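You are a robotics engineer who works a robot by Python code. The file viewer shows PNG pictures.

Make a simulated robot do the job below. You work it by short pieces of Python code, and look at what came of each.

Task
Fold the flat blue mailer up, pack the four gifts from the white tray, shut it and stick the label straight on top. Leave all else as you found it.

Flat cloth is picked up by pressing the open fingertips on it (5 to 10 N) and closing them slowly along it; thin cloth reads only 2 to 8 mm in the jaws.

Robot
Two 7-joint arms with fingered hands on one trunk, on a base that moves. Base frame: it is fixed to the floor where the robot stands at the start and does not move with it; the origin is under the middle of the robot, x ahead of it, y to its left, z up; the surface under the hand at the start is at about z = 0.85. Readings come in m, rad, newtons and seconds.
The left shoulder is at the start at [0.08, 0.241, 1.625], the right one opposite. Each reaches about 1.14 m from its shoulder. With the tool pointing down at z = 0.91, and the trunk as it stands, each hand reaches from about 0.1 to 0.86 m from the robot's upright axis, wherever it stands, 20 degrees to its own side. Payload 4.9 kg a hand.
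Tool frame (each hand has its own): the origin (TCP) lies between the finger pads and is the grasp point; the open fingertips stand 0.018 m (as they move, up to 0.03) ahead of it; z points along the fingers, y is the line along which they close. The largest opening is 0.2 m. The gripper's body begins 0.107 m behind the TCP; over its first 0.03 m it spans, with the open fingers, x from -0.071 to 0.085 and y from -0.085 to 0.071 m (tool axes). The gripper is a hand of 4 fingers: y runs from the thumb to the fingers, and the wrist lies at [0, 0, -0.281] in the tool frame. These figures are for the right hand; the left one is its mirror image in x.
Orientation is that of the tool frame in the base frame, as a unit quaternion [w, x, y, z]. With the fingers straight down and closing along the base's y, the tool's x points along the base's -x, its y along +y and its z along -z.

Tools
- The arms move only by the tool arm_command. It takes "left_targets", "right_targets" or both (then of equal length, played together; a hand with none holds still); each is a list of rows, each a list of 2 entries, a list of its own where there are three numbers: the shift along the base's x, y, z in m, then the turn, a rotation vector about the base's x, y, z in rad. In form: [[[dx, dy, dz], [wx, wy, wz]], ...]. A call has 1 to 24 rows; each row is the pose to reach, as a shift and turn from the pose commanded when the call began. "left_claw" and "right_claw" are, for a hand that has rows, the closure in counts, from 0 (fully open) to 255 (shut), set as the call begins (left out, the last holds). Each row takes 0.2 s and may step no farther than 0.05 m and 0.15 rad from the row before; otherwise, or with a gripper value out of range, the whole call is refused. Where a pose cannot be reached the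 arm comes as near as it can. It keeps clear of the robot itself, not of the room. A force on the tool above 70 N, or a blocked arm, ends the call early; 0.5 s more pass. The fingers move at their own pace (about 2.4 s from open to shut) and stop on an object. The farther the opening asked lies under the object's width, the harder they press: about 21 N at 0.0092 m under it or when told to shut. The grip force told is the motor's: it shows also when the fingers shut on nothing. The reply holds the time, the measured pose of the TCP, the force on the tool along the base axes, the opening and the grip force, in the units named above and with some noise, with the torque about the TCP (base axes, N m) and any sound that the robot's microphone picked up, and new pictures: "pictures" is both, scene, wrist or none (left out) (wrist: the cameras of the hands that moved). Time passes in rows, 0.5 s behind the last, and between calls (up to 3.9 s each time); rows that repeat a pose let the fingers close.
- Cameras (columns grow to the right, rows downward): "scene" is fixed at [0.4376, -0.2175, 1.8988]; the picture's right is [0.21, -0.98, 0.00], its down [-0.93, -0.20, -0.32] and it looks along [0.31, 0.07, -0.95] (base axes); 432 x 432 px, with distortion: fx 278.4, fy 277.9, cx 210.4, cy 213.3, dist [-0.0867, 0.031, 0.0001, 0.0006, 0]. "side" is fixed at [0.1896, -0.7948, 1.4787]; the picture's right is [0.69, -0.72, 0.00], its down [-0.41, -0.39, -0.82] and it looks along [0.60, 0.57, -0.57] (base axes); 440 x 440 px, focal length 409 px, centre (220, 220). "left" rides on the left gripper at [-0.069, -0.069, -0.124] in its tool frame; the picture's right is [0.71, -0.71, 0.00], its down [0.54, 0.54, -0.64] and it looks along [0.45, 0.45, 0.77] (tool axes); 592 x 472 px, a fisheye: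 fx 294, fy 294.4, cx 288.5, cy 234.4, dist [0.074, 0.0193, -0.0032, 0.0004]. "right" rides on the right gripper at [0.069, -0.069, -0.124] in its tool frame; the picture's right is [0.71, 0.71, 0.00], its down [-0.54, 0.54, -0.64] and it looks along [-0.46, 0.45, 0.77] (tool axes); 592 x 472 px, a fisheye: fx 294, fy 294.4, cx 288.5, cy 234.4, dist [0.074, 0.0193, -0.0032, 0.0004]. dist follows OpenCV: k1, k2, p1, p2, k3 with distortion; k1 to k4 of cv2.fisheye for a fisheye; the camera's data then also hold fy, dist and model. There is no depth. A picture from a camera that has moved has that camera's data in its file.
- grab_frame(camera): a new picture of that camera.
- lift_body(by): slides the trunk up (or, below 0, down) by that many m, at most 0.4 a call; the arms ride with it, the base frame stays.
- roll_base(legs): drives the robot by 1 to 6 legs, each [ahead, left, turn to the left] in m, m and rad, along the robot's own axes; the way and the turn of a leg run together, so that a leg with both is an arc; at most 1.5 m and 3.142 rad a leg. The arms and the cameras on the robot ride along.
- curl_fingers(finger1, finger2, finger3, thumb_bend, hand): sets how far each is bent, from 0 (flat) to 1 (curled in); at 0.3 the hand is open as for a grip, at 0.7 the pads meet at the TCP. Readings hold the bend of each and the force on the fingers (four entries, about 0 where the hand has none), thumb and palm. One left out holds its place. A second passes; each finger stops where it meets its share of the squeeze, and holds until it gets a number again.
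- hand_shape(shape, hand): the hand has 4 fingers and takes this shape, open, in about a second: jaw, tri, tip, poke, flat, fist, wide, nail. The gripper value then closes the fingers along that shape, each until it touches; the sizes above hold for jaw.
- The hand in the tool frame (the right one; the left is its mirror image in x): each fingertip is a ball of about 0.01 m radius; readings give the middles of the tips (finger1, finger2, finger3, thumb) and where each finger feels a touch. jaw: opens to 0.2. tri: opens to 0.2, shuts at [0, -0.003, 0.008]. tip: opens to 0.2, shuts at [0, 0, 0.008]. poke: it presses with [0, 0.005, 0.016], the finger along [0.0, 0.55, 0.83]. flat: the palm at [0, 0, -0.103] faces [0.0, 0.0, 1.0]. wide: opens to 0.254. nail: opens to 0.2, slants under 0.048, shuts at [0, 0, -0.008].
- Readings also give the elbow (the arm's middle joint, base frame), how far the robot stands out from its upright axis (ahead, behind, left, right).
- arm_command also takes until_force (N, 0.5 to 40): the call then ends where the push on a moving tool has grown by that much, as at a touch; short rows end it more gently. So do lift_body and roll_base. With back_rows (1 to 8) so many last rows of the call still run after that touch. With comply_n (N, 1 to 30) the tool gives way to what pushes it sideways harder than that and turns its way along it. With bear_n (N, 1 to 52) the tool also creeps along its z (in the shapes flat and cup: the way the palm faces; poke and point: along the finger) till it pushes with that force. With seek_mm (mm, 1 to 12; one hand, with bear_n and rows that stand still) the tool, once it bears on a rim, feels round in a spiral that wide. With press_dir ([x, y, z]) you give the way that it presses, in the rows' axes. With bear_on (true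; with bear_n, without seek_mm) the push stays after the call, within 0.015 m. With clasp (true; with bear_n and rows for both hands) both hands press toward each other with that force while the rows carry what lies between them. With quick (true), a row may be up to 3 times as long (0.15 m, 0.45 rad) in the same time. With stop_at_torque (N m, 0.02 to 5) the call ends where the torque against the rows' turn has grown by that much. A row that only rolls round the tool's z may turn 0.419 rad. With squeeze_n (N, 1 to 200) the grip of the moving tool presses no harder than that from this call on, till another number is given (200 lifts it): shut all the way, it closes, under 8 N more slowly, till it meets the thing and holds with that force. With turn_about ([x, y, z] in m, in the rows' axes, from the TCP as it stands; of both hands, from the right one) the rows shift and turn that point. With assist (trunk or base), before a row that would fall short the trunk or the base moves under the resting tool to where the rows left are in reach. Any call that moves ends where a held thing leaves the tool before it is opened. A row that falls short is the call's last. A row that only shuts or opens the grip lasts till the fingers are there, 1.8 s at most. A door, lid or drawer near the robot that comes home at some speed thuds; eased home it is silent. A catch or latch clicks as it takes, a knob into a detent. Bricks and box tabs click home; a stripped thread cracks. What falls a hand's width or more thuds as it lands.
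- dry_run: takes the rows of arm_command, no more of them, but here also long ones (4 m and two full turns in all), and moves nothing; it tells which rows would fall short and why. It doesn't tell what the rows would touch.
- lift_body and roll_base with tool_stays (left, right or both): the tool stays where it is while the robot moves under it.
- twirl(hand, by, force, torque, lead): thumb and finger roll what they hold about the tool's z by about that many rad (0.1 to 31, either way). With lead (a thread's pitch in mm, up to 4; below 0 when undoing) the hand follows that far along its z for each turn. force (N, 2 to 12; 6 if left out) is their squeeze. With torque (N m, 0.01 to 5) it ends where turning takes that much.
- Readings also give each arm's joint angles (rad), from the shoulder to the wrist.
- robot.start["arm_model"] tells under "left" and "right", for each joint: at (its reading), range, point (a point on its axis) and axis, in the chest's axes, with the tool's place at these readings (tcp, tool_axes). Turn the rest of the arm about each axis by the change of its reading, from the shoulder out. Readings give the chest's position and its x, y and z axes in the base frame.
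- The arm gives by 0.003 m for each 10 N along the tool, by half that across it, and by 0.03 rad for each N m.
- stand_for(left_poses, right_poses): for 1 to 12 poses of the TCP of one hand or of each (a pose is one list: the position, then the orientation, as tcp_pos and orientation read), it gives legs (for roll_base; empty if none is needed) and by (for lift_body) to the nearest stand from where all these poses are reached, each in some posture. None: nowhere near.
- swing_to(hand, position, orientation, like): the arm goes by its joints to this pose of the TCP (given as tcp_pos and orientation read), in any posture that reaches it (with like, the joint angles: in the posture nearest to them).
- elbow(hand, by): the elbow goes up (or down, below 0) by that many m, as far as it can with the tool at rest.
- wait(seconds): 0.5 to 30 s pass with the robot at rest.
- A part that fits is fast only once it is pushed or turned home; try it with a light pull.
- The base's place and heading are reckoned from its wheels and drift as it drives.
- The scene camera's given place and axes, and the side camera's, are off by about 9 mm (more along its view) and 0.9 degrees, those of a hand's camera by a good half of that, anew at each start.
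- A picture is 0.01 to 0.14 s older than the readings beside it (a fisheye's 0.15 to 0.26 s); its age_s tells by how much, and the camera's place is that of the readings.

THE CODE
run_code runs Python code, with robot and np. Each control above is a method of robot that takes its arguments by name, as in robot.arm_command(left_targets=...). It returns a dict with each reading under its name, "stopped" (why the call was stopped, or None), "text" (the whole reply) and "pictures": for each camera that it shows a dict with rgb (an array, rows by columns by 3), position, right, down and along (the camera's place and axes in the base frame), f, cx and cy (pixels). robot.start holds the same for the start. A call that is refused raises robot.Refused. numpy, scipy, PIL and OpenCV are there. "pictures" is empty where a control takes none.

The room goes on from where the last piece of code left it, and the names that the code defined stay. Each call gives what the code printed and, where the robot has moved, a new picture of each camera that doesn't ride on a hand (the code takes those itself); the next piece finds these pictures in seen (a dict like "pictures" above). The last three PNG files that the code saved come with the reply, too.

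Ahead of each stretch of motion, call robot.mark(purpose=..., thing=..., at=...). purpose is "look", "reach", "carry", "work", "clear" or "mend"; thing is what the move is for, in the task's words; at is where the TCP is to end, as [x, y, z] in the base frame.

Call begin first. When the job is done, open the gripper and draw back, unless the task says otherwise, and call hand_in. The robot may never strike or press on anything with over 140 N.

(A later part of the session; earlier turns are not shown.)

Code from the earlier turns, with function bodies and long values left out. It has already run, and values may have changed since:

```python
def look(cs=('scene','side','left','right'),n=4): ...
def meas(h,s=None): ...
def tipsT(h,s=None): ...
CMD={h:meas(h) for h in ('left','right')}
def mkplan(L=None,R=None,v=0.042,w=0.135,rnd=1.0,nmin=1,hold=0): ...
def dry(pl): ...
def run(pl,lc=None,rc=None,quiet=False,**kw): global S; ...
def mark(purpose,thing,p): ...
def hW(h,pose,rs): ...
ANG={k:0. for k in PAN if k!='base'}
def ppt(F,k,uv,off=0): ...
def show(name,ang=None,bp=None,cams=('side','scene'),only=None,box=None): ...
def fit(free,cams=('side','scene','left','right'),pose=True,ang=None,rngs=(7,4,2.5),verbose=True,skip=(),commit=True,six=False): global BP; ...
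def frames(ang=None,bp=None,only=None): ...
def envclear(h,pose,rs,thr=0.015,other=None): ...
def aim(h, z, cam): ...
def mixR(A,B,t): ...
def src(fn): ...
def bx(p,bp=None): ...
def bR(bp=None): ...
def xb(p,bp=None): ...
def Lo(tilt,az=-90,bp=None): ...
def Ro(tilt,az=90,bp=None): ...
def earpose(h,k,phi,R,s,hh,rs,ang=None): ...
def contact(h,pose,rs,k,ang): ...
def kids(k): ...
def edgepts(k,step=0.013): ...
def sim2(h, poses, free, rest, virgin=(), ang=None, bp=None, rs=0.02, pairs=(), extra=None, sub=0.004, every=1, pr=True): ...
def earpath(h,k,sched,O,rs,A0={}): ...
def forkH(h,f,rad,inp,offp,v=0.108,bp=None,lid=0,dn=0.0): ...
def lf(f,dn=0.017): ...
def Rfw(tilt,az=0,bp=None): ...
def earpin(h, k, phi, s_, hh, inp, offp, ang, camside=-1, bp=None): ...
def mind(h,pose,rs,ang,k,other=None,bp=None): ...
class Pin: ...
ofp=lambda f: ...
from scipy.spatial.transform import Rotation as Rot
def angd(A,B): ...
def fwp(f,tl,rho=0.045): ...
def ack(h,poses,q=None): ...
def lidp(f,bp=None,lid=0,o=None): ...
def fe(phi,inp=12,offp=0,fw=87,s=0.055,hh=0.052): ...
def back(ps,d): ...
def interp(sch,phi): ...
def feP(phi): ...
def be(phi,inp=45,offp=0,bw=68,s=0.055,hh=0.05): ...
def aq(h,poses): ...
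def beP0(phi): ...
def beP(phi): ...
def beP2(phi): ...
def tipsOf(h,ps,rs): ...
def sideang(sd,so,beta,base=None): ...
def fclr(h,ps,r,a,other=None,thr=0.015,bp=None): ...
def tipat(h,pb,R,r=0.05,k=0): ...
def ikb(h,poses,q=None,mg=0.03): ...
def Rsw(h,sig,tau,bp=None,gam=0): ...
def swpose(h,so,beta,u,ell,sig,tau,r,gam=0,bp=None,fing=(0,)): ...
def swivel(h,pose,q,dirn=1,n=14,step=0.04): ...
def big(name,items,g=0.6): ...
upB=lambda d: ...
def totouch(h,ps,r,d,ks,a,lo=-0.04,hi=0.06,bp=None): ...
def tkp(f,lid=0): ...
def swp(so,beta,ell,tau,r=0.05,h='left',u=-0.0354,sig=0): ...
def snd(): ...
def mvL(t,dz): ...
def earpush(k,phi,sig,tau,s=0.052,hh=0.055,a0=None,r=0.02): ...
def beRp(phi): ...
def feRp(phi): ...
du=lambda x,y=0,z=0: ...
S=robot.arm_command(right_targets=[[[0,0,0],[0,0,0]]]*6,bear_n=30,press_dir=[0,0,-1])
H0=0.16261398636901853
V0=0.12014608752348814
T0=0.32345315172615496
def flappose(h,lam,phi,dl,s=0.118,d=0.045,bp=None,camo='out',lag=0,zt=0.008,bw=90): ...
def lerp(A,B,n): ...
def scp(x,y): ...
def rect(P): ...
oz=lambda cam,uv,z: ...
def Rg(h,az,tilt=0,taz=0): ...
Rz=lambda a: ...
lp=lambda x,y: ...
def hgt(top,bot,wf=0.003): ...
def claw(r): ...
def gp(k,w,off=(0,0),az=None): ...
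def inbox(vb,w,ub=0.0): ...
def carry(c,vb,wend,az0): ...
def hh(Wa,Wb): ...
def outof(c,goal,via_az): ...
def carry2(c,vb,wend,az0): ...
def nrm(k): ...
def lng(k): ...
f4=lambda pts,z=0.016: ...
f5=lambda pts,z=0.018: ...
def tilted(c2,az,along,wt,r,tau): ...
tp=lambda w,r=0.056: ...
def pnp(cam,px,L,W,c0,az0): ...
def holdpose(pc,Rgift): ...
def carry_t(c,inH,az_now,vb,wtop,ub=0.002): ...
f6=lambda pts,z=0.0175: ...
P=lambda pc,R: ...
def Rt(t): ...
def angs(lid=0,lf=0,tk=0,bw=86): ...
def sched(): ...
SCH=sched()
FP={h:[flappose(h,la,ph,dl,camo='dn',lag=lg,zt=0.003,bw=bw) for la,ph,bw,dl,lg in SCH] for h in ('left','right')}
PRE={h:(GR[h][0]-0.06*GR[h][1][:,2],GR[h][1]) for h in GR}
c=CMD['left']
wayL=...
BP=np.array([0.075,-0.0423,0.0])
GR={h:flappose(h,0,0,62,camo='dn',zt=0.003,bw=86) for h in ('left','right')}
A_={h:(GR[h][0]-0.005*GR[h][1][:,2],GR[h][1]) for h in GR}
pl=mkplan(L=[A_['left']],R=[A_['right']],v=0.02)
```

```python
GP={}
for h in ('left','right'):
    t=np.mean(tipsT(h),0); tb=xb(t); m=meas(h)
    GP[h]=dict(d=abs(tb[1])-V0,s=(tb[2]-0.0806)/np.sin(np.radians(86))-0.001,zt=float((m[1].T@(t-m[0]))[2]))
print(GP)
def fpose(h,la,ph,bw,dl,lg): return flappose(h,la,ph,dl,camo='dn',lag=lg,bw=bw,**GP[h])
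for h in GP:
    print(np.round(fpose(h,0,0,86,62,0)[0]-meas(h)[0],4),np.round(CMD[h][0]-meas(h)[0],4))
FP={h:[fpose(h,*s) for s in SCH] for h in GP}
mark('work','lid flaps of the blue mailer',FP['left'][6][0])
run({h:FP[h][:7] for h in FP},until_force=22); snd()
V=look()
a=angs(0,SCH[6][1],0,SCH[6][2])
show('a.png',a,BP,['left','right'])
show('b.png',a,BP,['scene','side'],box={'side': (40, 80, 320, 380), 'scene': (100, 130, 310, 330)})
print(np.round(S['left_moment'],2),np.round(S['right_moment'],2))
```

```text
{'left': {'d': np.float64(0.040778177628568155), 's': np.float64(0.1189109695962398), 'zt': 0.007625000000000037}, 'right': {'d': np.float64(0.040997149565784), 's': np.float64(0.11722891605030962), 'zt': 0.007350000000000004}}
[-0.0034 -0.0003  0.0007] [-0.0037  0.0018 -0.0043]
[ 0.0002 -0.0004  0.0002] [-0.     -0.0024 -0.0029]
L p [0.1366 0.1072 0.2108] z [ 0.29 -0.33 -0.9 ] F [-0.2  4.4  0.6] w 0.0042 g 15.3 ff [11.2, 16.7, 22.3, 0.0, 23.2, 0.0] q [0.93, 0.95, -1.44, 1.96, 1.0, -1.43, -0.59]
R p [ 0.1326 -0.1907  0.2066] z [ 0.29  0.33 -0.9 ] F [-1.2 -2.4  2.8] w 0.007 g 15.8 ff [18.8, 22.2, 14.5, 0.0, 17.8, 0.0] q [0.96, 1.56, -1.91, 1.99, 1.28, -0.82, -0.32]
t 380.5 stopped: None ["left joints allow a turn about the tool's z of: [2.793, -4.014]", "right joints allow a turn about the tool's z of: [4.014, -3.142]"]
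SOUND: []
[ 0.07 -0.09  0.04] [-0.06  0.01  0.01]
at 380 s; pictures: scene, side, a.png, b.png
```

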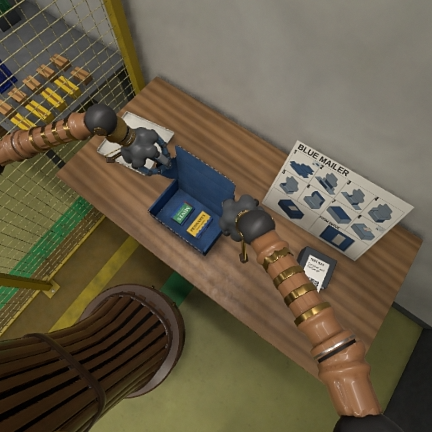

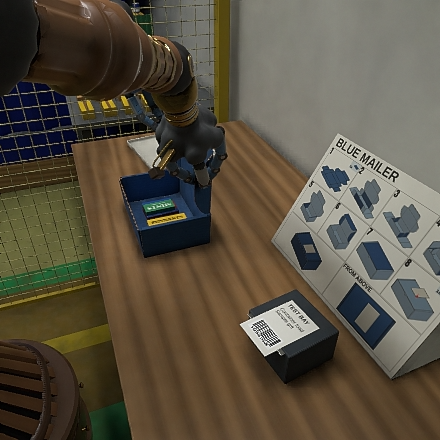

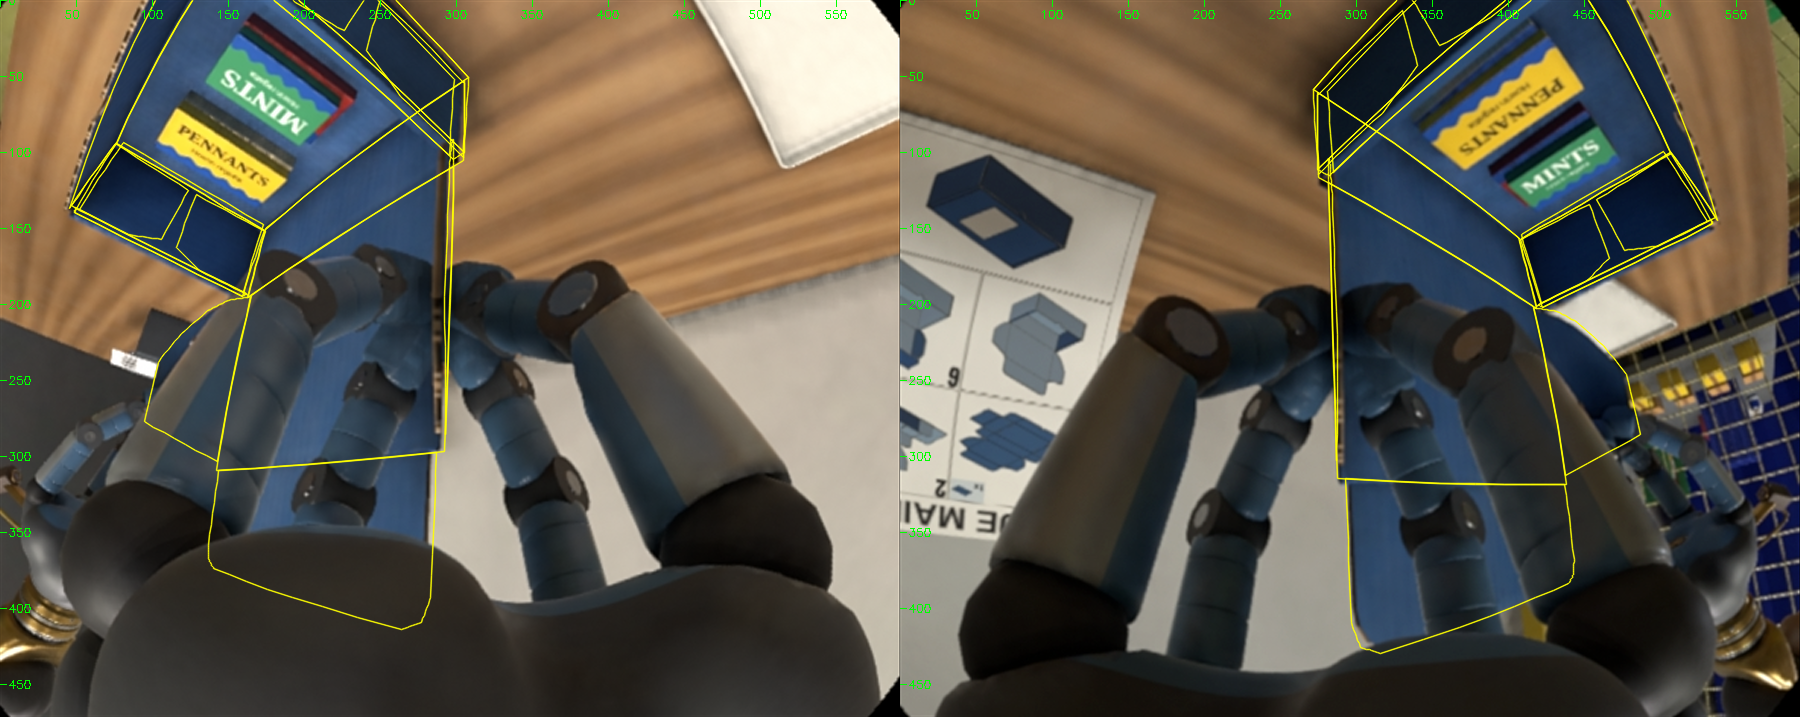

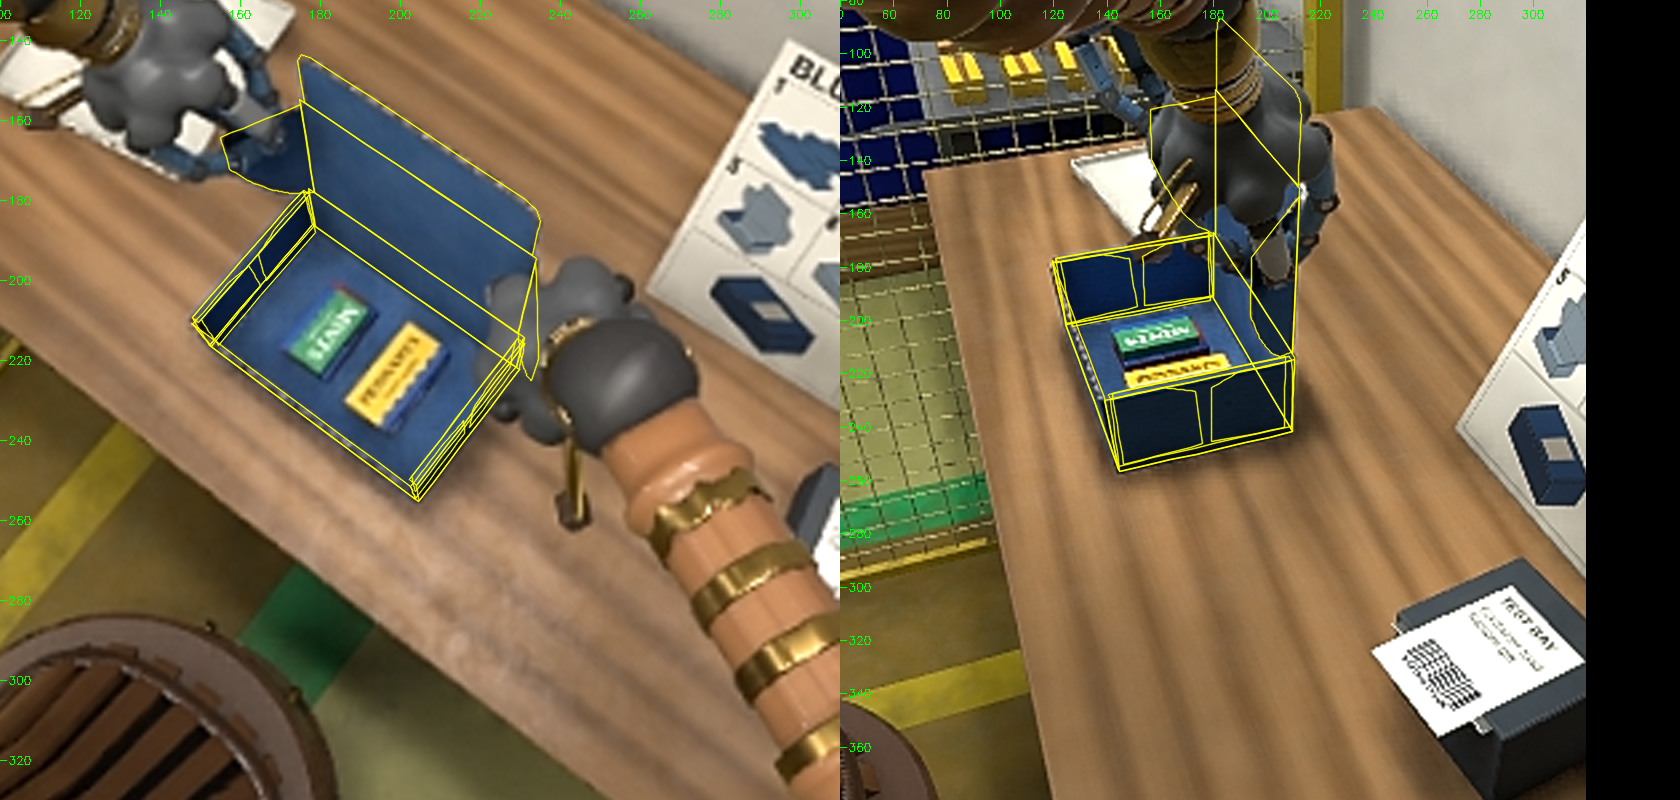

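```python
mark('work','lid flaps of the blue mailer',FP['left'][13][0])
run({h:FP[h][7:14] for h in FP},until_force=22); snd()
V=look()
a=angs(0,SCH[13][1],0,SCH[13][2])
show('a.png',a,BP,['left','right'])
show('b.png',a,BP,['scene','side'],box={'side': (40, 80, 320, 380), 'scene': (100, 130, 310, 330)})
print(np.round(S['left_moment'],2),np.round(S['right_moment'],2))
for h in ('left','right'): print(np.round(xb(np.mean(tipsT(h),0)),4))
ANG.update(a); bp0=BP.copy()
fit(['lid','lfL','lfR','bw'],commit=False)
```

```text
L p [0.1246 0.0712 0.2097] z [ 0.47 -0.16 -0.87] F [-0.5  6.8 -1.3] w 0.005 g 16.3 ff [9.1, 17.2, 27.9, 0.0, 23.6, 0.0] q [0.83, 0.76, -1.41, 2.1, 0.55, -1.62, 0.28]
R p [ 0.1201 -0.1563  0.2071] z [ 0.47  0.17 -0.86] F [-0.1 -5.6  4. ] w 0.0065 g 16.0 ff [18.7, 24.0, 21.3, 0.0, 18.6, 0.1] q [0.92, 1.35, -1.83, 2.14, 0.79, -1.19, 0.76]
t 382.6 stopped: None ["left joints allow a turn about the tool's z of: [4.712, -3.316]", "right joints allow a turn about the tool's z of: [3.142, -4.712]"]
SOUND: []
[ 0.22 -0.07  0.14] [-0.21  0.14 -0.12]
[0.0527 0.1109 0.2033]
[ 0.0476 -0.1129  0.1998]
BP [ 0.0756 -0.0445  0.0516] {'lid': (2.6, 33), 'lfL': (104.1, 68), 'lfR': (103.9, 91), 'bw': (86.3, 88)} n [362, 211, 209, 208] med 0.95
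at 383 s; pictures: scene, side, a.png, b.png
```

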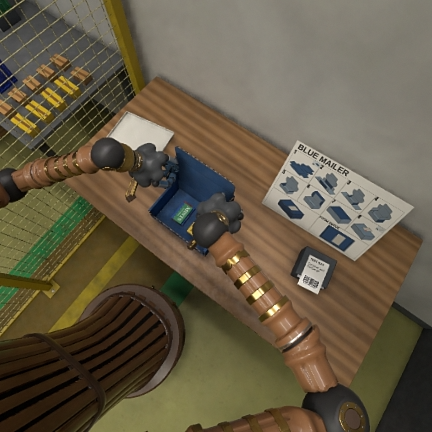

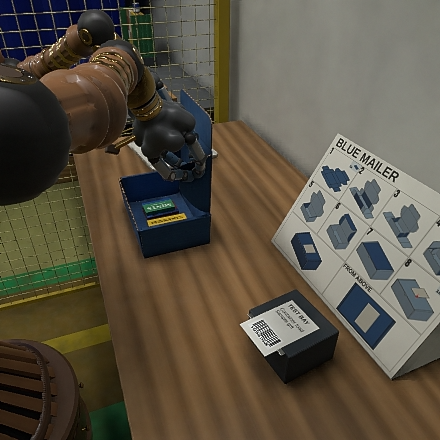

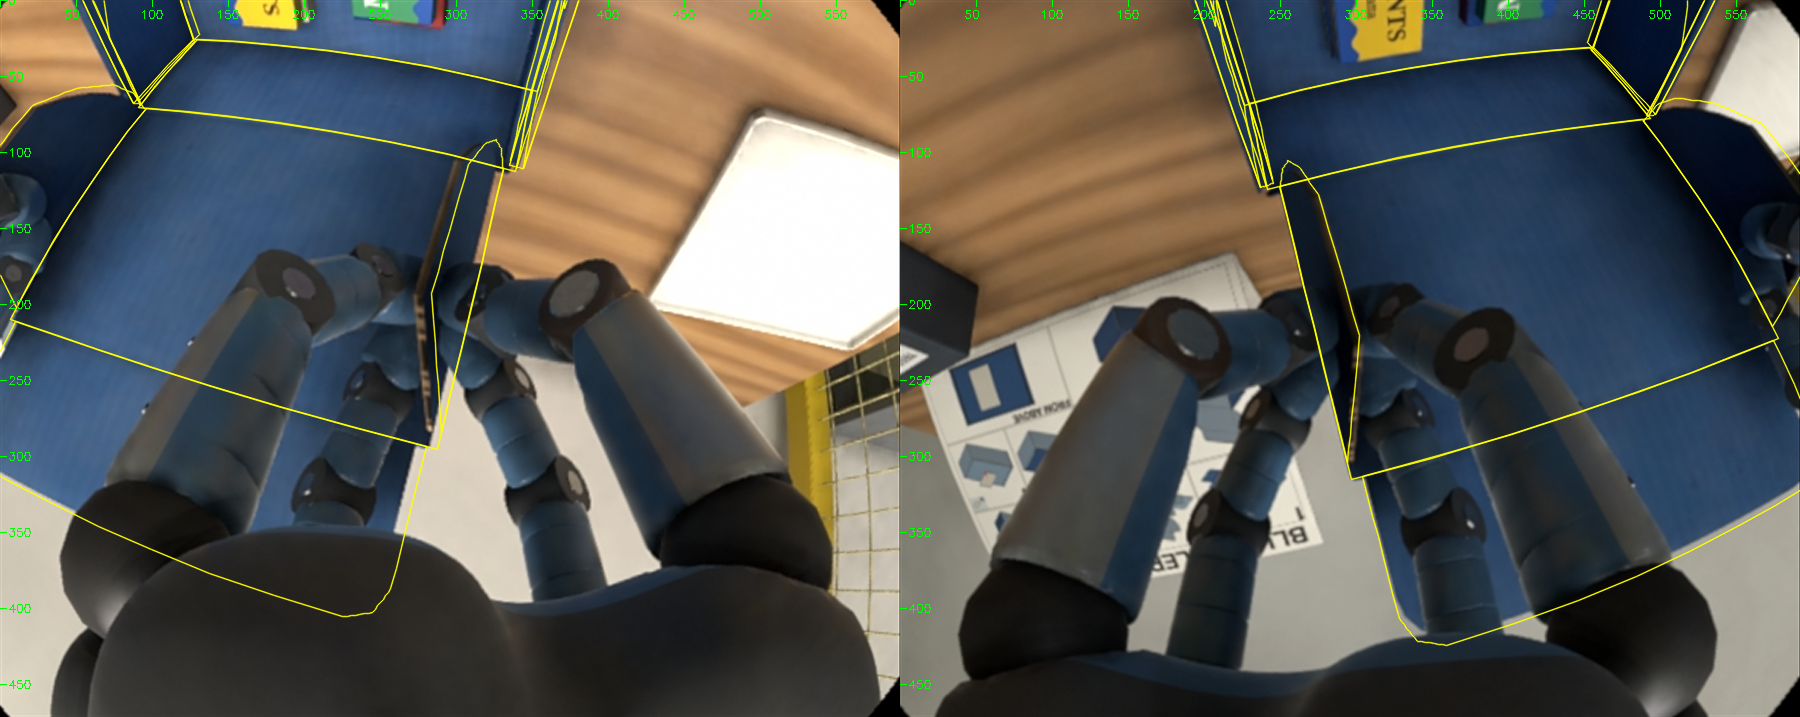

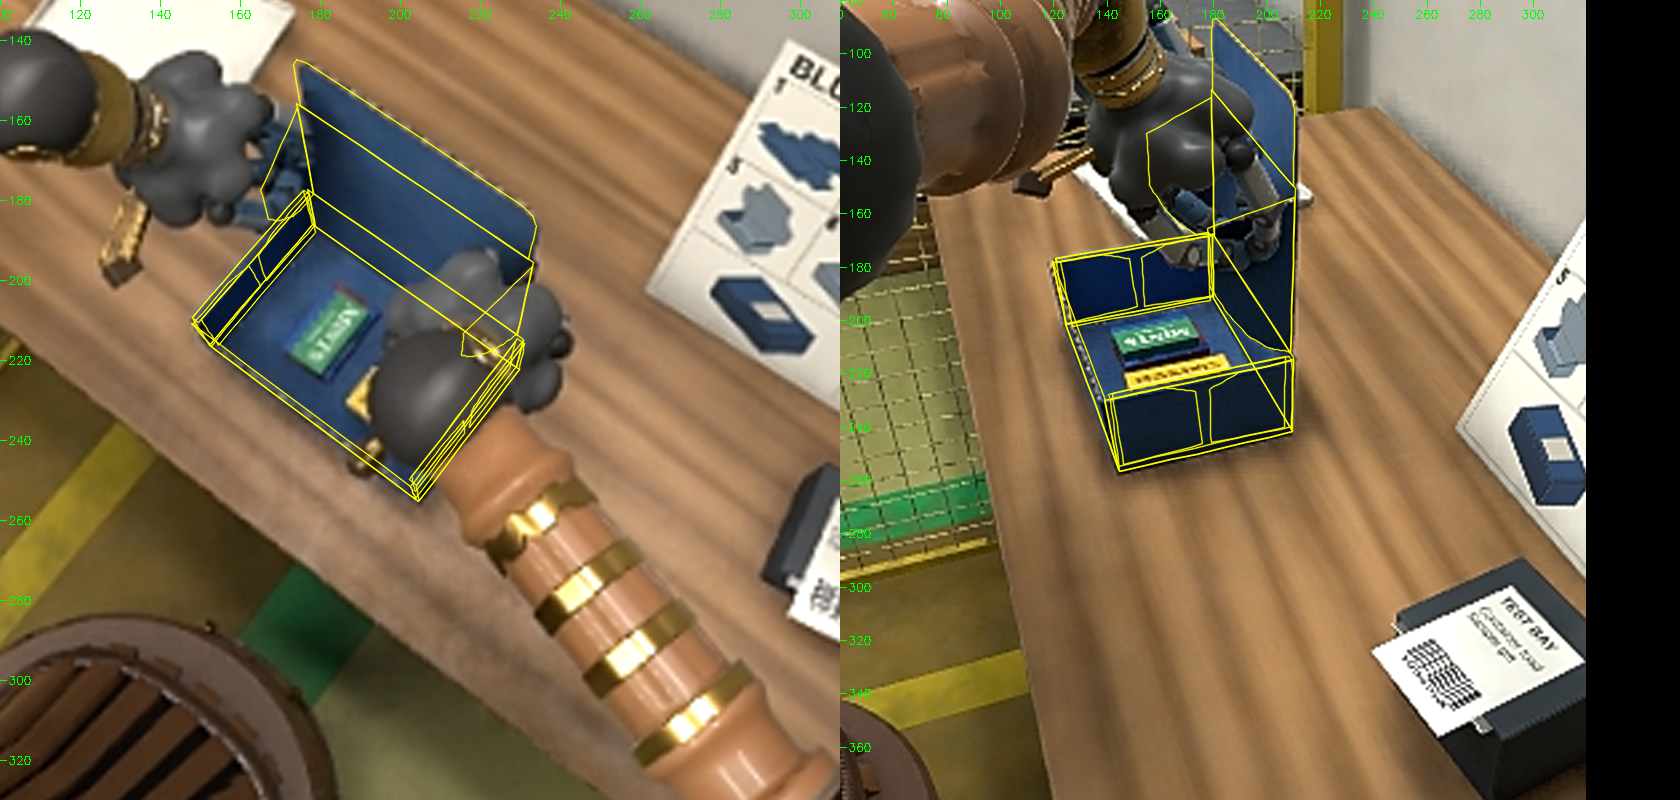

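```python
offL=np.array([-0.003,0,-0.003])
rowsL=[(p[0]+offL*min(1,(i+1)/2),p[1]) for i,p in enumerate(FP['left'][14:])]
mark('work','lid of the blue mailer',rowsL[-1][0])
run({'left':rowsL,'right':FP['right'][14:]},until_force=14); snd()
V=look()
la,ph,bw,dl,lg=SCH[-1]
a=angs(la,ph,0,bw); ANG.update(a)
print(np.round(S['left_moment'],2),np.round(S['right_moment'],2))
for h in ('left','right'): print(np.round(xb(np.mean(tipsT(h),0)),4))
fit(['lid','lfL','lfR','bw','tk'],commit=True)
show('a.png',ANG,BP,['left','right'])
show('b.png',ANG,BP,['scene','side'],box={'side': (40, 80, 320, 380), 'scene': (100, 130, 310, 330)})
```

```text
L p [0.0357 0.0746 0.14  ] z [ 0.92 -0.19 -0.34] F [0.9 4.1 4.4] w 0.0047 g 16.4 ff [8.8, 17.3, 26.8, 0.1, 21.4, 0.0] q [1.56, 0.7, -2.45, 2.22, -0.65, -0.9, 0.57]
R p [ 0.0378 -0.1594  0.1366] z [ 0.92  0.2  -0.34] F [-1.  -5.2  0.9] w 0.0065 g 16.2 ff [19.1, 24.3, 22.2, 0.0, 16.8, 0.0] q [1.24, 1.01, -2.45, 2.23, -0.7, -1.12, 1.0]
t 387.9 stopped: None ["left joints allow a turn about the tool's z of: [4.363, -2.618]", "right joints allow a turn about the tool's z of: [2.618, -4.363]"]
SOUND: []
[-0.06 -0.17  0.24] [-0.13 -0.18 -0.3 ]
[-0.0328  0.1138  0.1374]
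[-0.0306 -0.1162  0.1328]
BP [ 0.0743 -0.0449  0.0581] {'lid': (44.8, 86), 'lfL': (99.6, 83), 'lfR': (96.2, 102), 'bw': (90.7, 0), 'tk': (3.4, 134)} n [284, 256, 177, 63] med 0.81
at 388 s; pictures: scene, side, a.png, b.png
```

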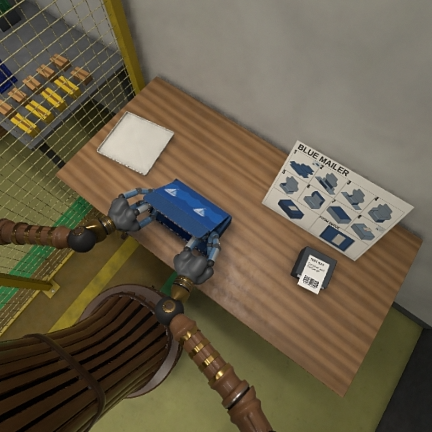

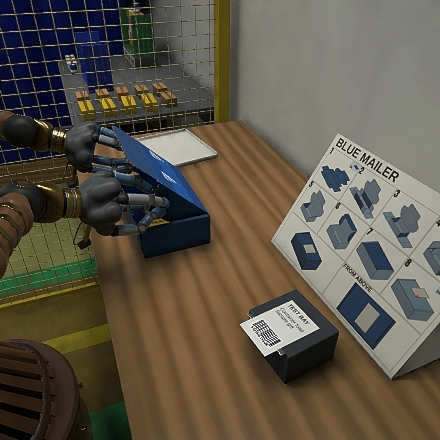

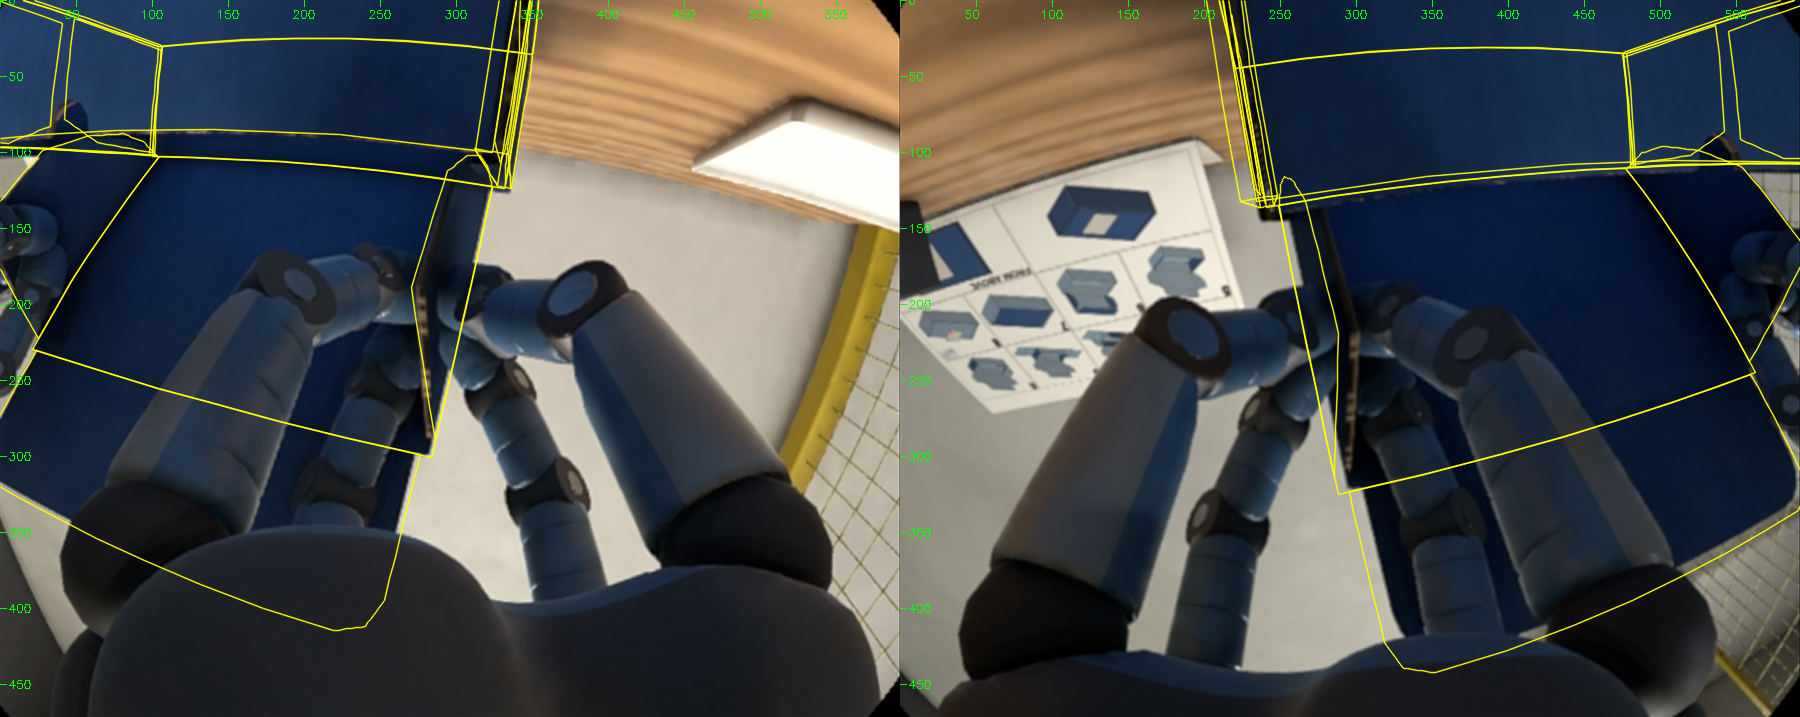

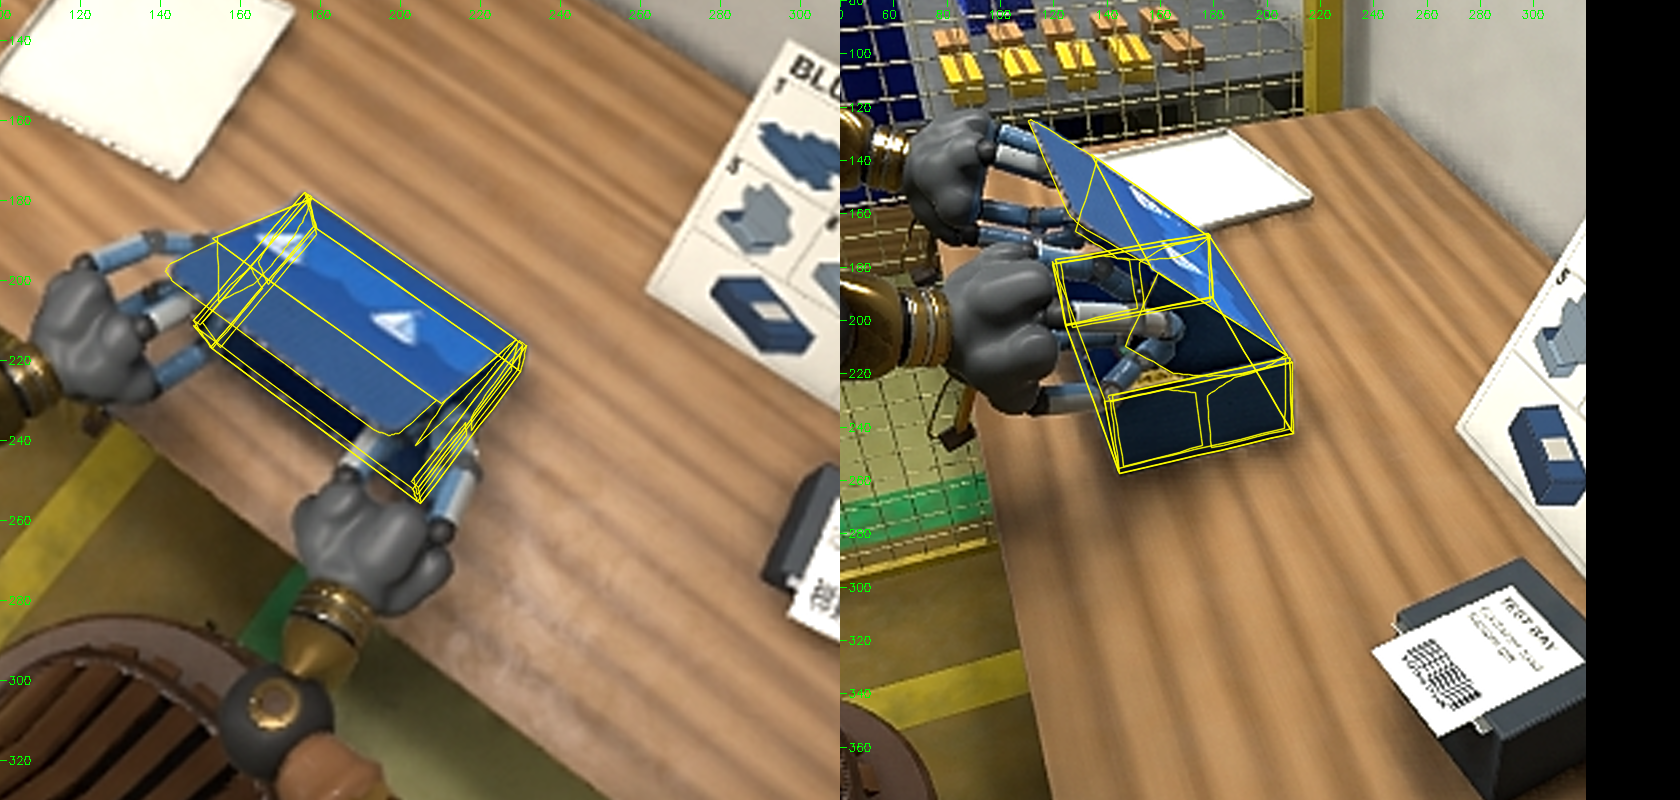

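```python
BP=np.array([0.0748,-0.0437,0.0])
def A3(la,th,bw=89): return angs(la,90,th,bw)
def Rp(h,dl,cam='dn'):
    z=bR()@np.array([np.cos(np.radians(dl)),0,-np.sin(np.radians(dl))]); dn=bR()@np.array([-np.sin(np.radians(dl)),0,-np.cos(np.radians(dl))])
    return aim(h,z,dn)
print(np.round(bR(),2))
def tuckpinch(la,th,dl,ell=0.052,zt=0.0075,bw=89):
    F=frames(A3(la,th,bw),BP); P=ppt(F,'tk',(T0+ell,0)); R=Rp('left',dl); return (P-zt*R[:,2],R)
def tuckpush(la,th,dl,ell,r,bw=89,off=0.0125):
    F=frames(A3(la,th,bw),BP); P=ppt(F,'tk',(T0+ell,0))-off*F['tk'][0][:,2]; R=Rp('left',dl)
    return (P-R@np.array([r/2,r/2,0.008]),R)
def lidpush(la,s,r=0.06,dl=90,bw=89,off=0.0125,vv=0):
    F=frames(A3(la,0,bw),BP); P=ppt(F,'lid',(H0+s,vv))-off*F['lid'][0][:,2]; R=Rp('right',dl)
    return (P-R@np.array([r/2,-r/2,0.008]),R)
print(np.round([xb(t) for t in tipsOf('right',lidpush(43,0.07),[0.06]*4)],3))
print(np.round([xb(t) for t in tipsOf('left',tuckpush(43,110,30,0.045,0.046),[0.046]*4)],3))
cL,cR=CMD['left'],CMD['right']
bk=lambda p,d:(p[0]-d*p[1][:,2],p[1])
preL=bk(tuckpinch(43,0,38),0.052)
preR=lidpush(43,0.07); preR=(preR[0]+du(0.03,0,0.035),preR[1])
wL=[bk(cL,0.055),(bx([-0.14,0.095,0.205]),mixR(cL[1],preL[1],0.5)),(preL[0]+du(-0.02,0.02,0),preL[1]),preL]
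wR=[bk(cR,0.055),(bx([-0.10,-0.20,0.195]),mixR(cR[1],preR[1],0.15)),(bx([0.04,-0.205,0.23]),mixR(cR[1],preR[1],0.6)),(preR[0]+du(0.005,-0.07,0.015),mixR(cR[1],preR[1],0.92)),preR]
plL=mkplan(L=wL,v=0.03,w=0.12,rnd=0.7)['left']; plR=mkplan(R=wR,v=0.04,w=0.13,rnd=0.7)['right']
print(len(plL),len(plR))
for h,p_ in (('left',plL),('right',plR)):
    for la in (45,32): print(h,la,[min([99]+list(fclr(h,p,0.034,A3(la,0),thr=0.03).values())) for p in p_])
TS=[('pin',43,0,38),('pin',43,5,25),('pin',43,15,14),('pin',43,28,7),('pin',42,45,5),('pin',42,62,5)]
TP=[(42,64,6,0.052,0.046),(42,72,13,0.052,0.046),(42,82,20,0.05,0.046),(43,95,27,0.048,0.046),(44,112,32,0.046,0.046),(56,112,31,0.042,0.046),(70,111,30,0.036,0.046)]
seqL=[tuckpinch(*t[1:]) for t in TS]+[tuckpush(*t) for t in TP]
Q,E,el=aq('left',plL+seqL); n=len(plL)
for t,p,q,e,l in zip(TS+TP,seqL,Q[n:],E[n:],el[n:]):
    pin=t[0]=='pin'; a=A3(*(t[1:3] if pin else t[:2]))
    print(t,np.round(xb(p[0]),3),np.round(q,2),round(e,4),np.round(l,2),fclr('left',p,0.014 if pin else 0.046,a,thr=0.02))
seqR=[lidpush(la,0.07) for la in (43,56,70,80,90)]
Q,E,el=aq('right',plR+seqR); n=len(plR)
for la,p,q,e,l in zip((43,56,70,80,90),seqR,Q[n:],E[n:],el[n:]): print(la,np.round(xb(p[0]),3),np.round(q,2),round(e,4),np.round(l,2),fclr('right',p,0.06,A3(la,0),thr=0.03),envclear('right',p,[0.06]*4,thr=0.04))
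print([hh(hW('left',p,[0.03]*4),hW('right',seqR[0],[0.06]*4)) for p in seqL])
```

```text
[[1. 0. 0.]
 [0. 1. 0.]
 [0. 0. 1.]]
[[ 0.046  0.042  0.143]
 [ 0.131  0.042  0.143]
 [ 0.131 -0.042  0.143]
 [ 0.046 -0.042  0.143]]
[[-0.089 -0.033  0.112]
 [-0.057 -0.033  0.168]
 [-0.057  0.033  0.168]
 [-0.089  0.033  0.112]]
9 14
left 45 [12, 30, 99, 99, 29, 19, 20, 27, 20]
left 32 [12, 99, 99, 99, 99, 99, 99, 99, 99]
right 45 [15, 28, 99, 99, 99, 99, 30, 99, 99, 99, 99, 99, 99, 99]
right 32 [15, 99, 99, 99, 99, 99, 99, 23, 1, 16, 17, 99, 99, 99]
('pin', 43, 0, 38) [-0.065  0.     0.245] [ 1.44 -0.01 -2.21  2.32 -0.57 -1.57 -0.28] 0.0001 [-0.45  0.18  0.16] {'f1:tk': -4, 'f2:tk': -4, 'f3:tk': -4, 'th:tk': -4}
('pin', 43, 5, 25) [-0.069  0.     0.24 ] [ 1.37  0.21 -2.31  2.3  -0.73 -1.42  0.03] 0.0 [-0.44  0.27  0.17] {'f1:tk': -4, 'f2:tk': -4, 'f3:tk': -4, 'th:tk': -4}
('pin', 43, 15, 14) [-0.075  0.     0.232] [ 1.34  0.33 -2.42  2.23 -0.95 -1.32  0.29] 0.0 [-0.43  0.32  0.18] {'f1:tk': -4, 'f2:tk': -4, 'f3:tk': -4, 'th:tk': -4}
('pin', 43, 28, 7) [-0.081  0.     0.22 ] [ 1.33  0.38 -2.48  2.16 -1.11 -1.29  0.46] 0.0 [-0.43  0.34  0.18] {'f1:tk': -4, 'f2:tk': -4, 'f3:tk': -4, 'th:tk': -4}
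('pin', 42, 45, 5) [-0.082  0.     0.208] [ 1.32  0.4  -2.5   2.11 -1.17 -1.28  0.53] 0.0 [-0.43  0.34  0.18] {'f1:tk': -4, 'f2:tk': -4, 'f3:tk': -4, 'th:tk': -4}
('pin', 42, 62, 5) [-0.08   0.     0.193] [ 1.32  0.4  -2.5   2.08 -1.18 -1.27  0.57] 0.0 [-0.43  0.35  0.18] {'f1:tk': -4, 'f2:tk': -4, 'f3:tk': -4, 'th:tk': -4}
(42, 64, 6, 0.052, 0.046) [-0.087  0.     0.171] [ 1.32  0.41 -2.53  2.05 -1.19 -1.28  0.62] 0.0 [-0.43  0.35  0.19] {'f2:tk': -1, 'f3:tk': -1}
(42, 72, 13, 0.052, 0.046) [-0.09   0.     0.165] [ 1.34  0.39 -2.52  2.11 -1.04 -1.31  0.5 ] 0.0 [-0.43  0.34  0.18] {'f2:tk': -1, 'f3:tk': -1}
(42, 82, 20, 0.05, 0.046) [-0.09   0.     0.159] [ 1.36  0.37 -2.49  2.15 -0.89 -1.34  0.39] 0.0 [-0.43  0.33  0.18] {'f2:tk': -1, 'f3:tk': -1}
(43, 95, 27, 0.048, 0.046) [-0.088  0.     0.15 ] [ 1.38  0.33 -2.44  2.18 -0.75 -1.38  0.28] 0.0 [-0.44  0.32  0.18] {'f2:tk': -1, 'f3:tk': -1}
(44, 112, 32, 0.046, 0.046) [-0.081  0.     0.14 ] [ 1.4   0.29 -2.39  2.17 -0.65 -1.4   0.2 ] 0.0 [-0.44  0.3   0.17] {'f1:fw': 13, 'f2:tk': -1, 'f3:tk': -1, 'th:fw': 13}
(56, 112, 31, 0.042, 0.046) [-0.094  0.     0.113] [ 1.39  0.34 -2.45  2.13 -0.7  -1.38  0.3 ] 0.0 [-0.44  0.32  0.18] {'f1:fw': 4, 'f2:tk': -1, 'f3:tk': -1, 'th:fw': 4}
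(70, 111, 30, 0.036, 0.046) [-0.103  0.     0.08 ] [ 1.39  0.37 -2.51  2.07 -0.74 -1.34  0.41] 0.0 [-0.44  0.33  0.18] {'f1:fw': 14, 'f2:fw': 9, 'f2:lid': 20, 'f2:tk': -1, 'f3:fw': 9, 'f3:lid': 20, 'f3:tk': -1, 'th:fw': 14}
43 [0.088 0.    0.151] [ 0.31  1.59 -2.01  1.44  1.65 -1.14  0.34] 0.0 [-0.04 -0.37  0.6 ] {'f1:lid': -1, 'th:lid': -1} {}
56 [0.076 0.    0.141] [ 0.32  1.58 -2.02  1.48  1.63 -1.12  0.37] 0.0 [-0.04 -0.37  0.6 ] {'f1:lid': -1, 'th:lid': -1} {}
70 [0.065 0.    0.127] [ 0.32  1.57 -2.04  1.5   1.61 -1.11  0.4 ] 0.0 [-0.04 -0.37  0.59] {'f1:lid': -1, 'th:lid': -1} {}
80 [0.059 0.    0.116] [ 0.32  1.56 -2.05  1.51  1.59 -1.09  0.41] 0.0002 [-0.04 -0.37  0.59] {'f1:lid': -1, 'f2:bw': 18, 'f2:lid': 18, 'f3:bw': 18, 'f3:lid': 18, 'th:lid': -1} {}
90 [0.056 0.    0.104] [ 0.32  1.54 -2.06  1.5   1.58 -1.08  0.42] 0.0001 [-0.04 -0.37  0.58] {'f1:lid': -1, 'f2:bw': 7, 'f2:lid': 7, 'f3:bw': 7, 'f3:lid': 7, 'th:lid': -1} {}
[0.016, 0.022, 0.032, 0.043, 0.052, 0.062, 0.083, 0.089, 0.089, 0.089, 0.083, 0.1, 0.117]
at 388 s; pictures: none, as the robot has not moved
```

```python
def lidpush(la,s,r=0.06,bw=89,off=0.0125,vv=0,tl=0):
    F=frames(A3(la,0,bw),BP); P=ppt(F,'lid',(H0+s,vv))-off*F['lid'][0][:,2]
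    R=aim('right',bR()@np.array([np.sin(np.radians(tl)),0,-np.cos(np.radians(tl))]),bR()@np.array([0,-1.,0]))
    tt=np.array(tipsOf('right',(np.zeros(3),R),[r]*4)); fr=tt[np.argsort(tt@bR()[:,0])[:2]].mean(0)
    return (P-fr,R)
preR=lidpush(43,0.07); preR=(preR[0]+du(0.012,0,0.03),preR[1])
preL=bk(tuckpinch(43,0,36),0.055)
wL=[bk(cL,0.055),(bx([-0.145,0.095,0.205]),mixR(cL[1],preL[1],0.5)),(preL[0]+du(-0.025,0.025,-0.002),preL[1]),preL]
wR=[bk(cR,0.055),(bx([-0.10,-0.21,0.19]),mixR(cR[1],preR[1],0.12)),(bx([0.05,-0.205,0.215]),mixR(cR[1],preR[1],0.62)),(preR[0]+du(0.005,-0.08,0.012),mixR(cR[1],preR[1],0.92)),preR]
pl=mkplan(L=wL,R=wR,v=0.04,w=0.13,rnd=0.7)
pl={'left':[cL,cL]+pl['left'],'right':[cR,cR]+pl['right']}
print(len(pl['left']))
for h in pl:
    for la in (45,32): print(h,la,[min([99]+list(fclr(h,p,0.034,A3(la,0),thr=0.04).values())) for p in pl[h]])
    Q,E,el=aq(h,pl[h]); print(np.round(Q[::3],2),max(E))
print([hh(hW('left',a,[0.034]*4),hW('right',b,[0.034]*4)) for a,b in zip(pl['left'],pl['right'])])
print(fclr('left',cL,0.034,A3(45,0),thr=0.03),fclr('right',cR,0.034,A3(45,0),thr=0.03))
dry(pl)
print([hh(hW('left',p,[0.03]*4),hW('right',lidpush(43,0.07),[0.06]*4)) for p in seqL])
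```

```text
20
left 45 [6, 6, 8, 13, 23, 32, 38, 38, 39, 40, 40, 35, 29, 26, 25, 28, 33, 34, 30, 23]
left 32 [10, 10, 8, 12, 22, 34, 99, 99, 99, 99, 99, 99, 99, 99, 99, 99, 99, 99, 99, 38]
[[ 1.55  0.71 -2.44  2.2  -0.63 -0.88  0.57]
 [ 1.6   0.75 -2.51  2.27 -0.66 -0.91  0.59]
 [ 1.6   0.78 -2.57  2.38 -0.65 -1.05  0.55]
 [ 1.53  0.71 -2.57  2.48 -0.6  -1.3   0.42]
 [ 1.47  0.55 -2.49  2.53 -0.55 -1.51  0.24]
 [ 1.39  0.31 -2.36  2.53 -0.57 -1.68  0.  ]
 [ 1.36  0.09 -2.27  2.47 -0.64 -1.7  -0.19]] 0.001681711464530676
right 45 [3, 3, 14, 29, 99, 99, 99, 99, 40, 99, 99, 99, 99, 99, 99, 99, 99, 99, 99, 99]
right 32 [7, 7, 15, 32, 99, 99, 99, 99, 99, 37, 30, 30, 34, 30, 27, 25, 25, 31, 30, 27]
[[ 1.23  1.02 -2.43  2.22 -0.68 -1.1   1.  ]
 [ 1.32  1.14 -2.54  2.37 -0.69 -1.12  0.99]
 [ 1.26  1.54 -2.45  2.43 -0.43 -0.85  0.97]
 [ 0.99  1.87 -2.4   2.3  -0.11 -0.54  0.93]
 [ 0.64  2.12 -2.57  2.06  0.11 -0.13  0.84]
 [ 0.24  2.16 -2.57  1.84 -0.39  0.22  1.4 ]
 [ 0.14  1.97 -2.54  1.51 -0.87  0.7   1.69]] 0.16572556879966766
[0.125, 0.125, 0.139, 0.168, 0.212, 0.236, 0.231, 0.224, 0.221, 0.221, 0.224, 0.222, 0.217, 0.2, 0.177, 0.16, 0.153, 0.144, 0.122, 0.112]
{'f1:fw': 19, 'f1:lfL': 14, 'f2:lid': 15, 'f2:tk': 15, 'f2:lfL': 10, 'f3:lid': 22, 'f3:lfL': 10, 'th:fw': 27, 'th:feL': 16, 'th:lfL': 6, 'th:soL': 13, 'th:ssL': 13, 'th:siL': 16} {'f1:fw': 20, 'f1:lfR': 17, 'f2:lid': 11, 'f2:tk': 11, 'f2:lfR': 13, 'f3:lid': 17, 'f3:lfR': 7, 'th:fw': 27, 'th:feR': 17, 'th:lfR': 3, 'th:soR': 14, 'th:ssR': 14, 'th:siR': 16}
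20 rows: right hand would fall short: row 14 (row 14: joint 2, 3 at its end (1 is at the shoulder); short by 0.007 m and 0.035 rad; another posture of the arm reaches the last pose; with assist the robot looks for a place from which the rows are in reach)
left fingertips at the last pose, as now bent (base frame): [[0.648, -0.031, 1.113], [0.658, -0.034, 1.127], [0.665, -0.018, 1.128], [0.657, -0.016, 1.117]]
right fingertips at the last pose, as now bent (base frame): [[0.831, -0.107, 1.02], [0.837, -0.093, 1.02], [0.854, -0.1, 1.021], [0.846, -0.115, 1.021]]
[0.059, 0.066, 0.077, 0.087, 0.086, 0.082, 0.089, 0.09, 0.089, 0.089, 0.083, 0.1, 0.117]
at 388 s; pictures: scene, side
```

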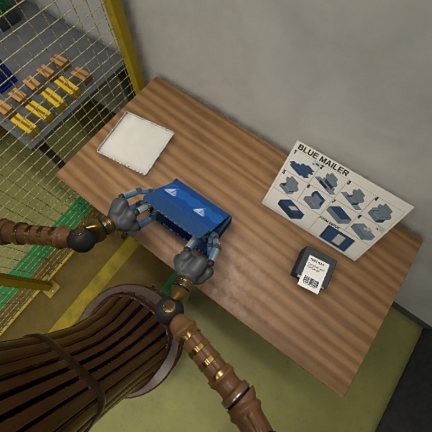

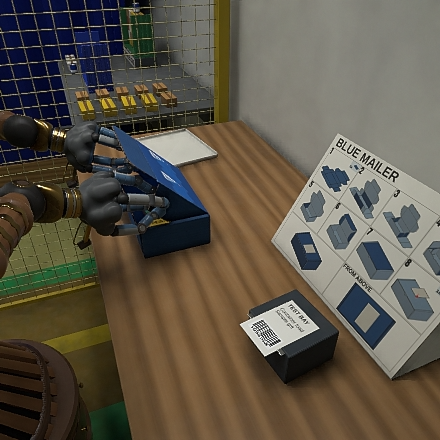

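```python
def Rr(dl,yaw,roll):
    z=bR()@np.array([np.cos(np.radians(dl))*np.cos(np.radians(yaw)),np.cos(np.radians(dl))*np.sin(np.radians(yaw)),-np.sin(np.radians(dl))])
    R=aim('right',z,bR()@np.array([-np.sin(np.radians(dl)),0,-np.cos(np.radians(dl))]))
    return Rot.from_rotvec(z*np.radians(roll)).as_matrix()@R
print(angd(Rr(90,0,90),preR[1]),angd(Rr(90,0,-90),preR[1]))
for nm,wR in {
 'a':[bk(cR,0.052),(bx([-0.09,-0.205,0.175]),Rr(26,12,0)),(bx([0.07,-0.21,0.19]),Rr(50,10,-8)),(bx([0.135,-0.12,0.195]),Rr(78,0,-40)),preR],
 'b':[bk(cR,0.052),(bx([-0.09,-0.205,0.175]),Rr(26,0,0)),(bx([0.07,-0.21,0.19]),Rr(55,-15,-15)),(bx([0.135,-0.12,0.195]),Rr(80,-10,-50)),preR],
 'c':[bk(cR,0.052),(bx([-0.09,-0.205,0.175]),Rr(24,12,-12)),(bx([0.07,-0.21,0.19]),Rr(40,8,-55)),(bx([0.135,-0.12,0.195]),Rr(68,0,-85)),preR]}.items():
    plR=mkplan(R=wR,v=0.045,w=0.14,rnd=0.7)['right']
    Q,E,el=aq('right',plR); print(nm,len(plR),max(E)); print(np.round(Q[::3],2),np.round(Q[-1],2))
    for la in (45,32): print(la,[min([99]+list(fclr('right',p,0.034,A3(la,0),thr=0.04).values())) for p in plR])
```

```text
180.0 9.910574895551193e-15
a 19 0.00013319001984806467
[[ 1.29  1.06 -2.51  2.31 -0.71 -1.14  0.99]
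 [ 1.27  1.35 -2.37  2.4  -0.3  -1.07  0.93]
 [ 0.93  1.66 -2.16  2.14  0.48 -0.86  0.79]
 [ 0.58  1.91 -2.29  1.88  1.17 -0.62  0.28]
 [ 0.41  1.87 -2.27  1.61  1.71 -0.8  -0.45]
 [ 0.35  1.8  -2.2   1.54  1.8  -0.9  -0.89]
 [ 0.25  1.74 -2.15  1.43  1.85 -1.04 -1.29]] [ 0.25  1.74 -2.15  1.43  1.85 -1.04 -1.29]
45 [14, 28, 99, 35, 99, 39, 37, 34, 34, 39, 99, 99, 99, 99, 99, 99, 99, 99, 99]
32 [15, 31, 99, 99, 32, 99, 35, 26, 16, 13, 19, 32, 35, 32, 30, 30, 30, 30, 27]
b 19 0.0001533434772980355
[[ 1.29  1.05 -2.51  2.31 -0.71 -1.16  0.99]
 [ 1.26  1.16 -2.33  2.42 -0.29 -1.38  0.74]
 [ 0.98  1.32 -1.95  2.18  0.46 -1.4   0.45]
 [ 0.81  1.44 -1.85  1.94  0.89 -1.29  0.04]
 [ 0.63  1.49 -1.81  1.66  1.26 -1.27 -0.48]
 [ 0.5   1.49 -1.79  1.53  1.4  -1.3  -0.88]
 [ 0.36  1.47 -1.78  1.43  1.5  -1.35 -1.26]] [ 0.36  1.47 -1.78  1.43  1.5  -1.35 -1.26]
45 [14, 26, 32, 23, 29, 24, 31, 32, 31, 33, 40, 99, 99, 99, 99, 99, 99, 99, 99]
32 [15, 30, 99, 99, 23, 21, 12, 13, 21, 16, 14, 20, 32, 38, 36, 34, 33, 31, 27]
c 17 0.00019357117776681664
[[ 1.29  1.06 -2.51  2.31 -0.71 -1.14  0.99]
 [ 1.25  1.36 -2.5   2.4  -0.55 -1.12  0.8 ]
 [ 0.98  1.6  -2.37  2.29 -0.16 -1.05  0.59]
 [ 0.69  1.86 -2.4   2.13  0.25 -0.83  0.36]
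 [ 0.34  2.05 -2.57  1.89  0.97 -0.48 -0.21]
 [ 0.21  1.92 -2.41  1.57  1.92 -0.73 -1.21]] [ 0.16  1.84 -2.34  1.43  2.05 -0.9  -1.36]
45 [14, 27, 99, 99, 25, 18, 20, 27, 37, 99, 99, 99, 99, 99, 99, 99, 99]
32 [15, 30, 99, 99, 99, 34, 25, 12, 11, 11, 18, 22, 32, 99, 40, 36, 27]
at 388 s; pictures: none, as the robot has not moved
```

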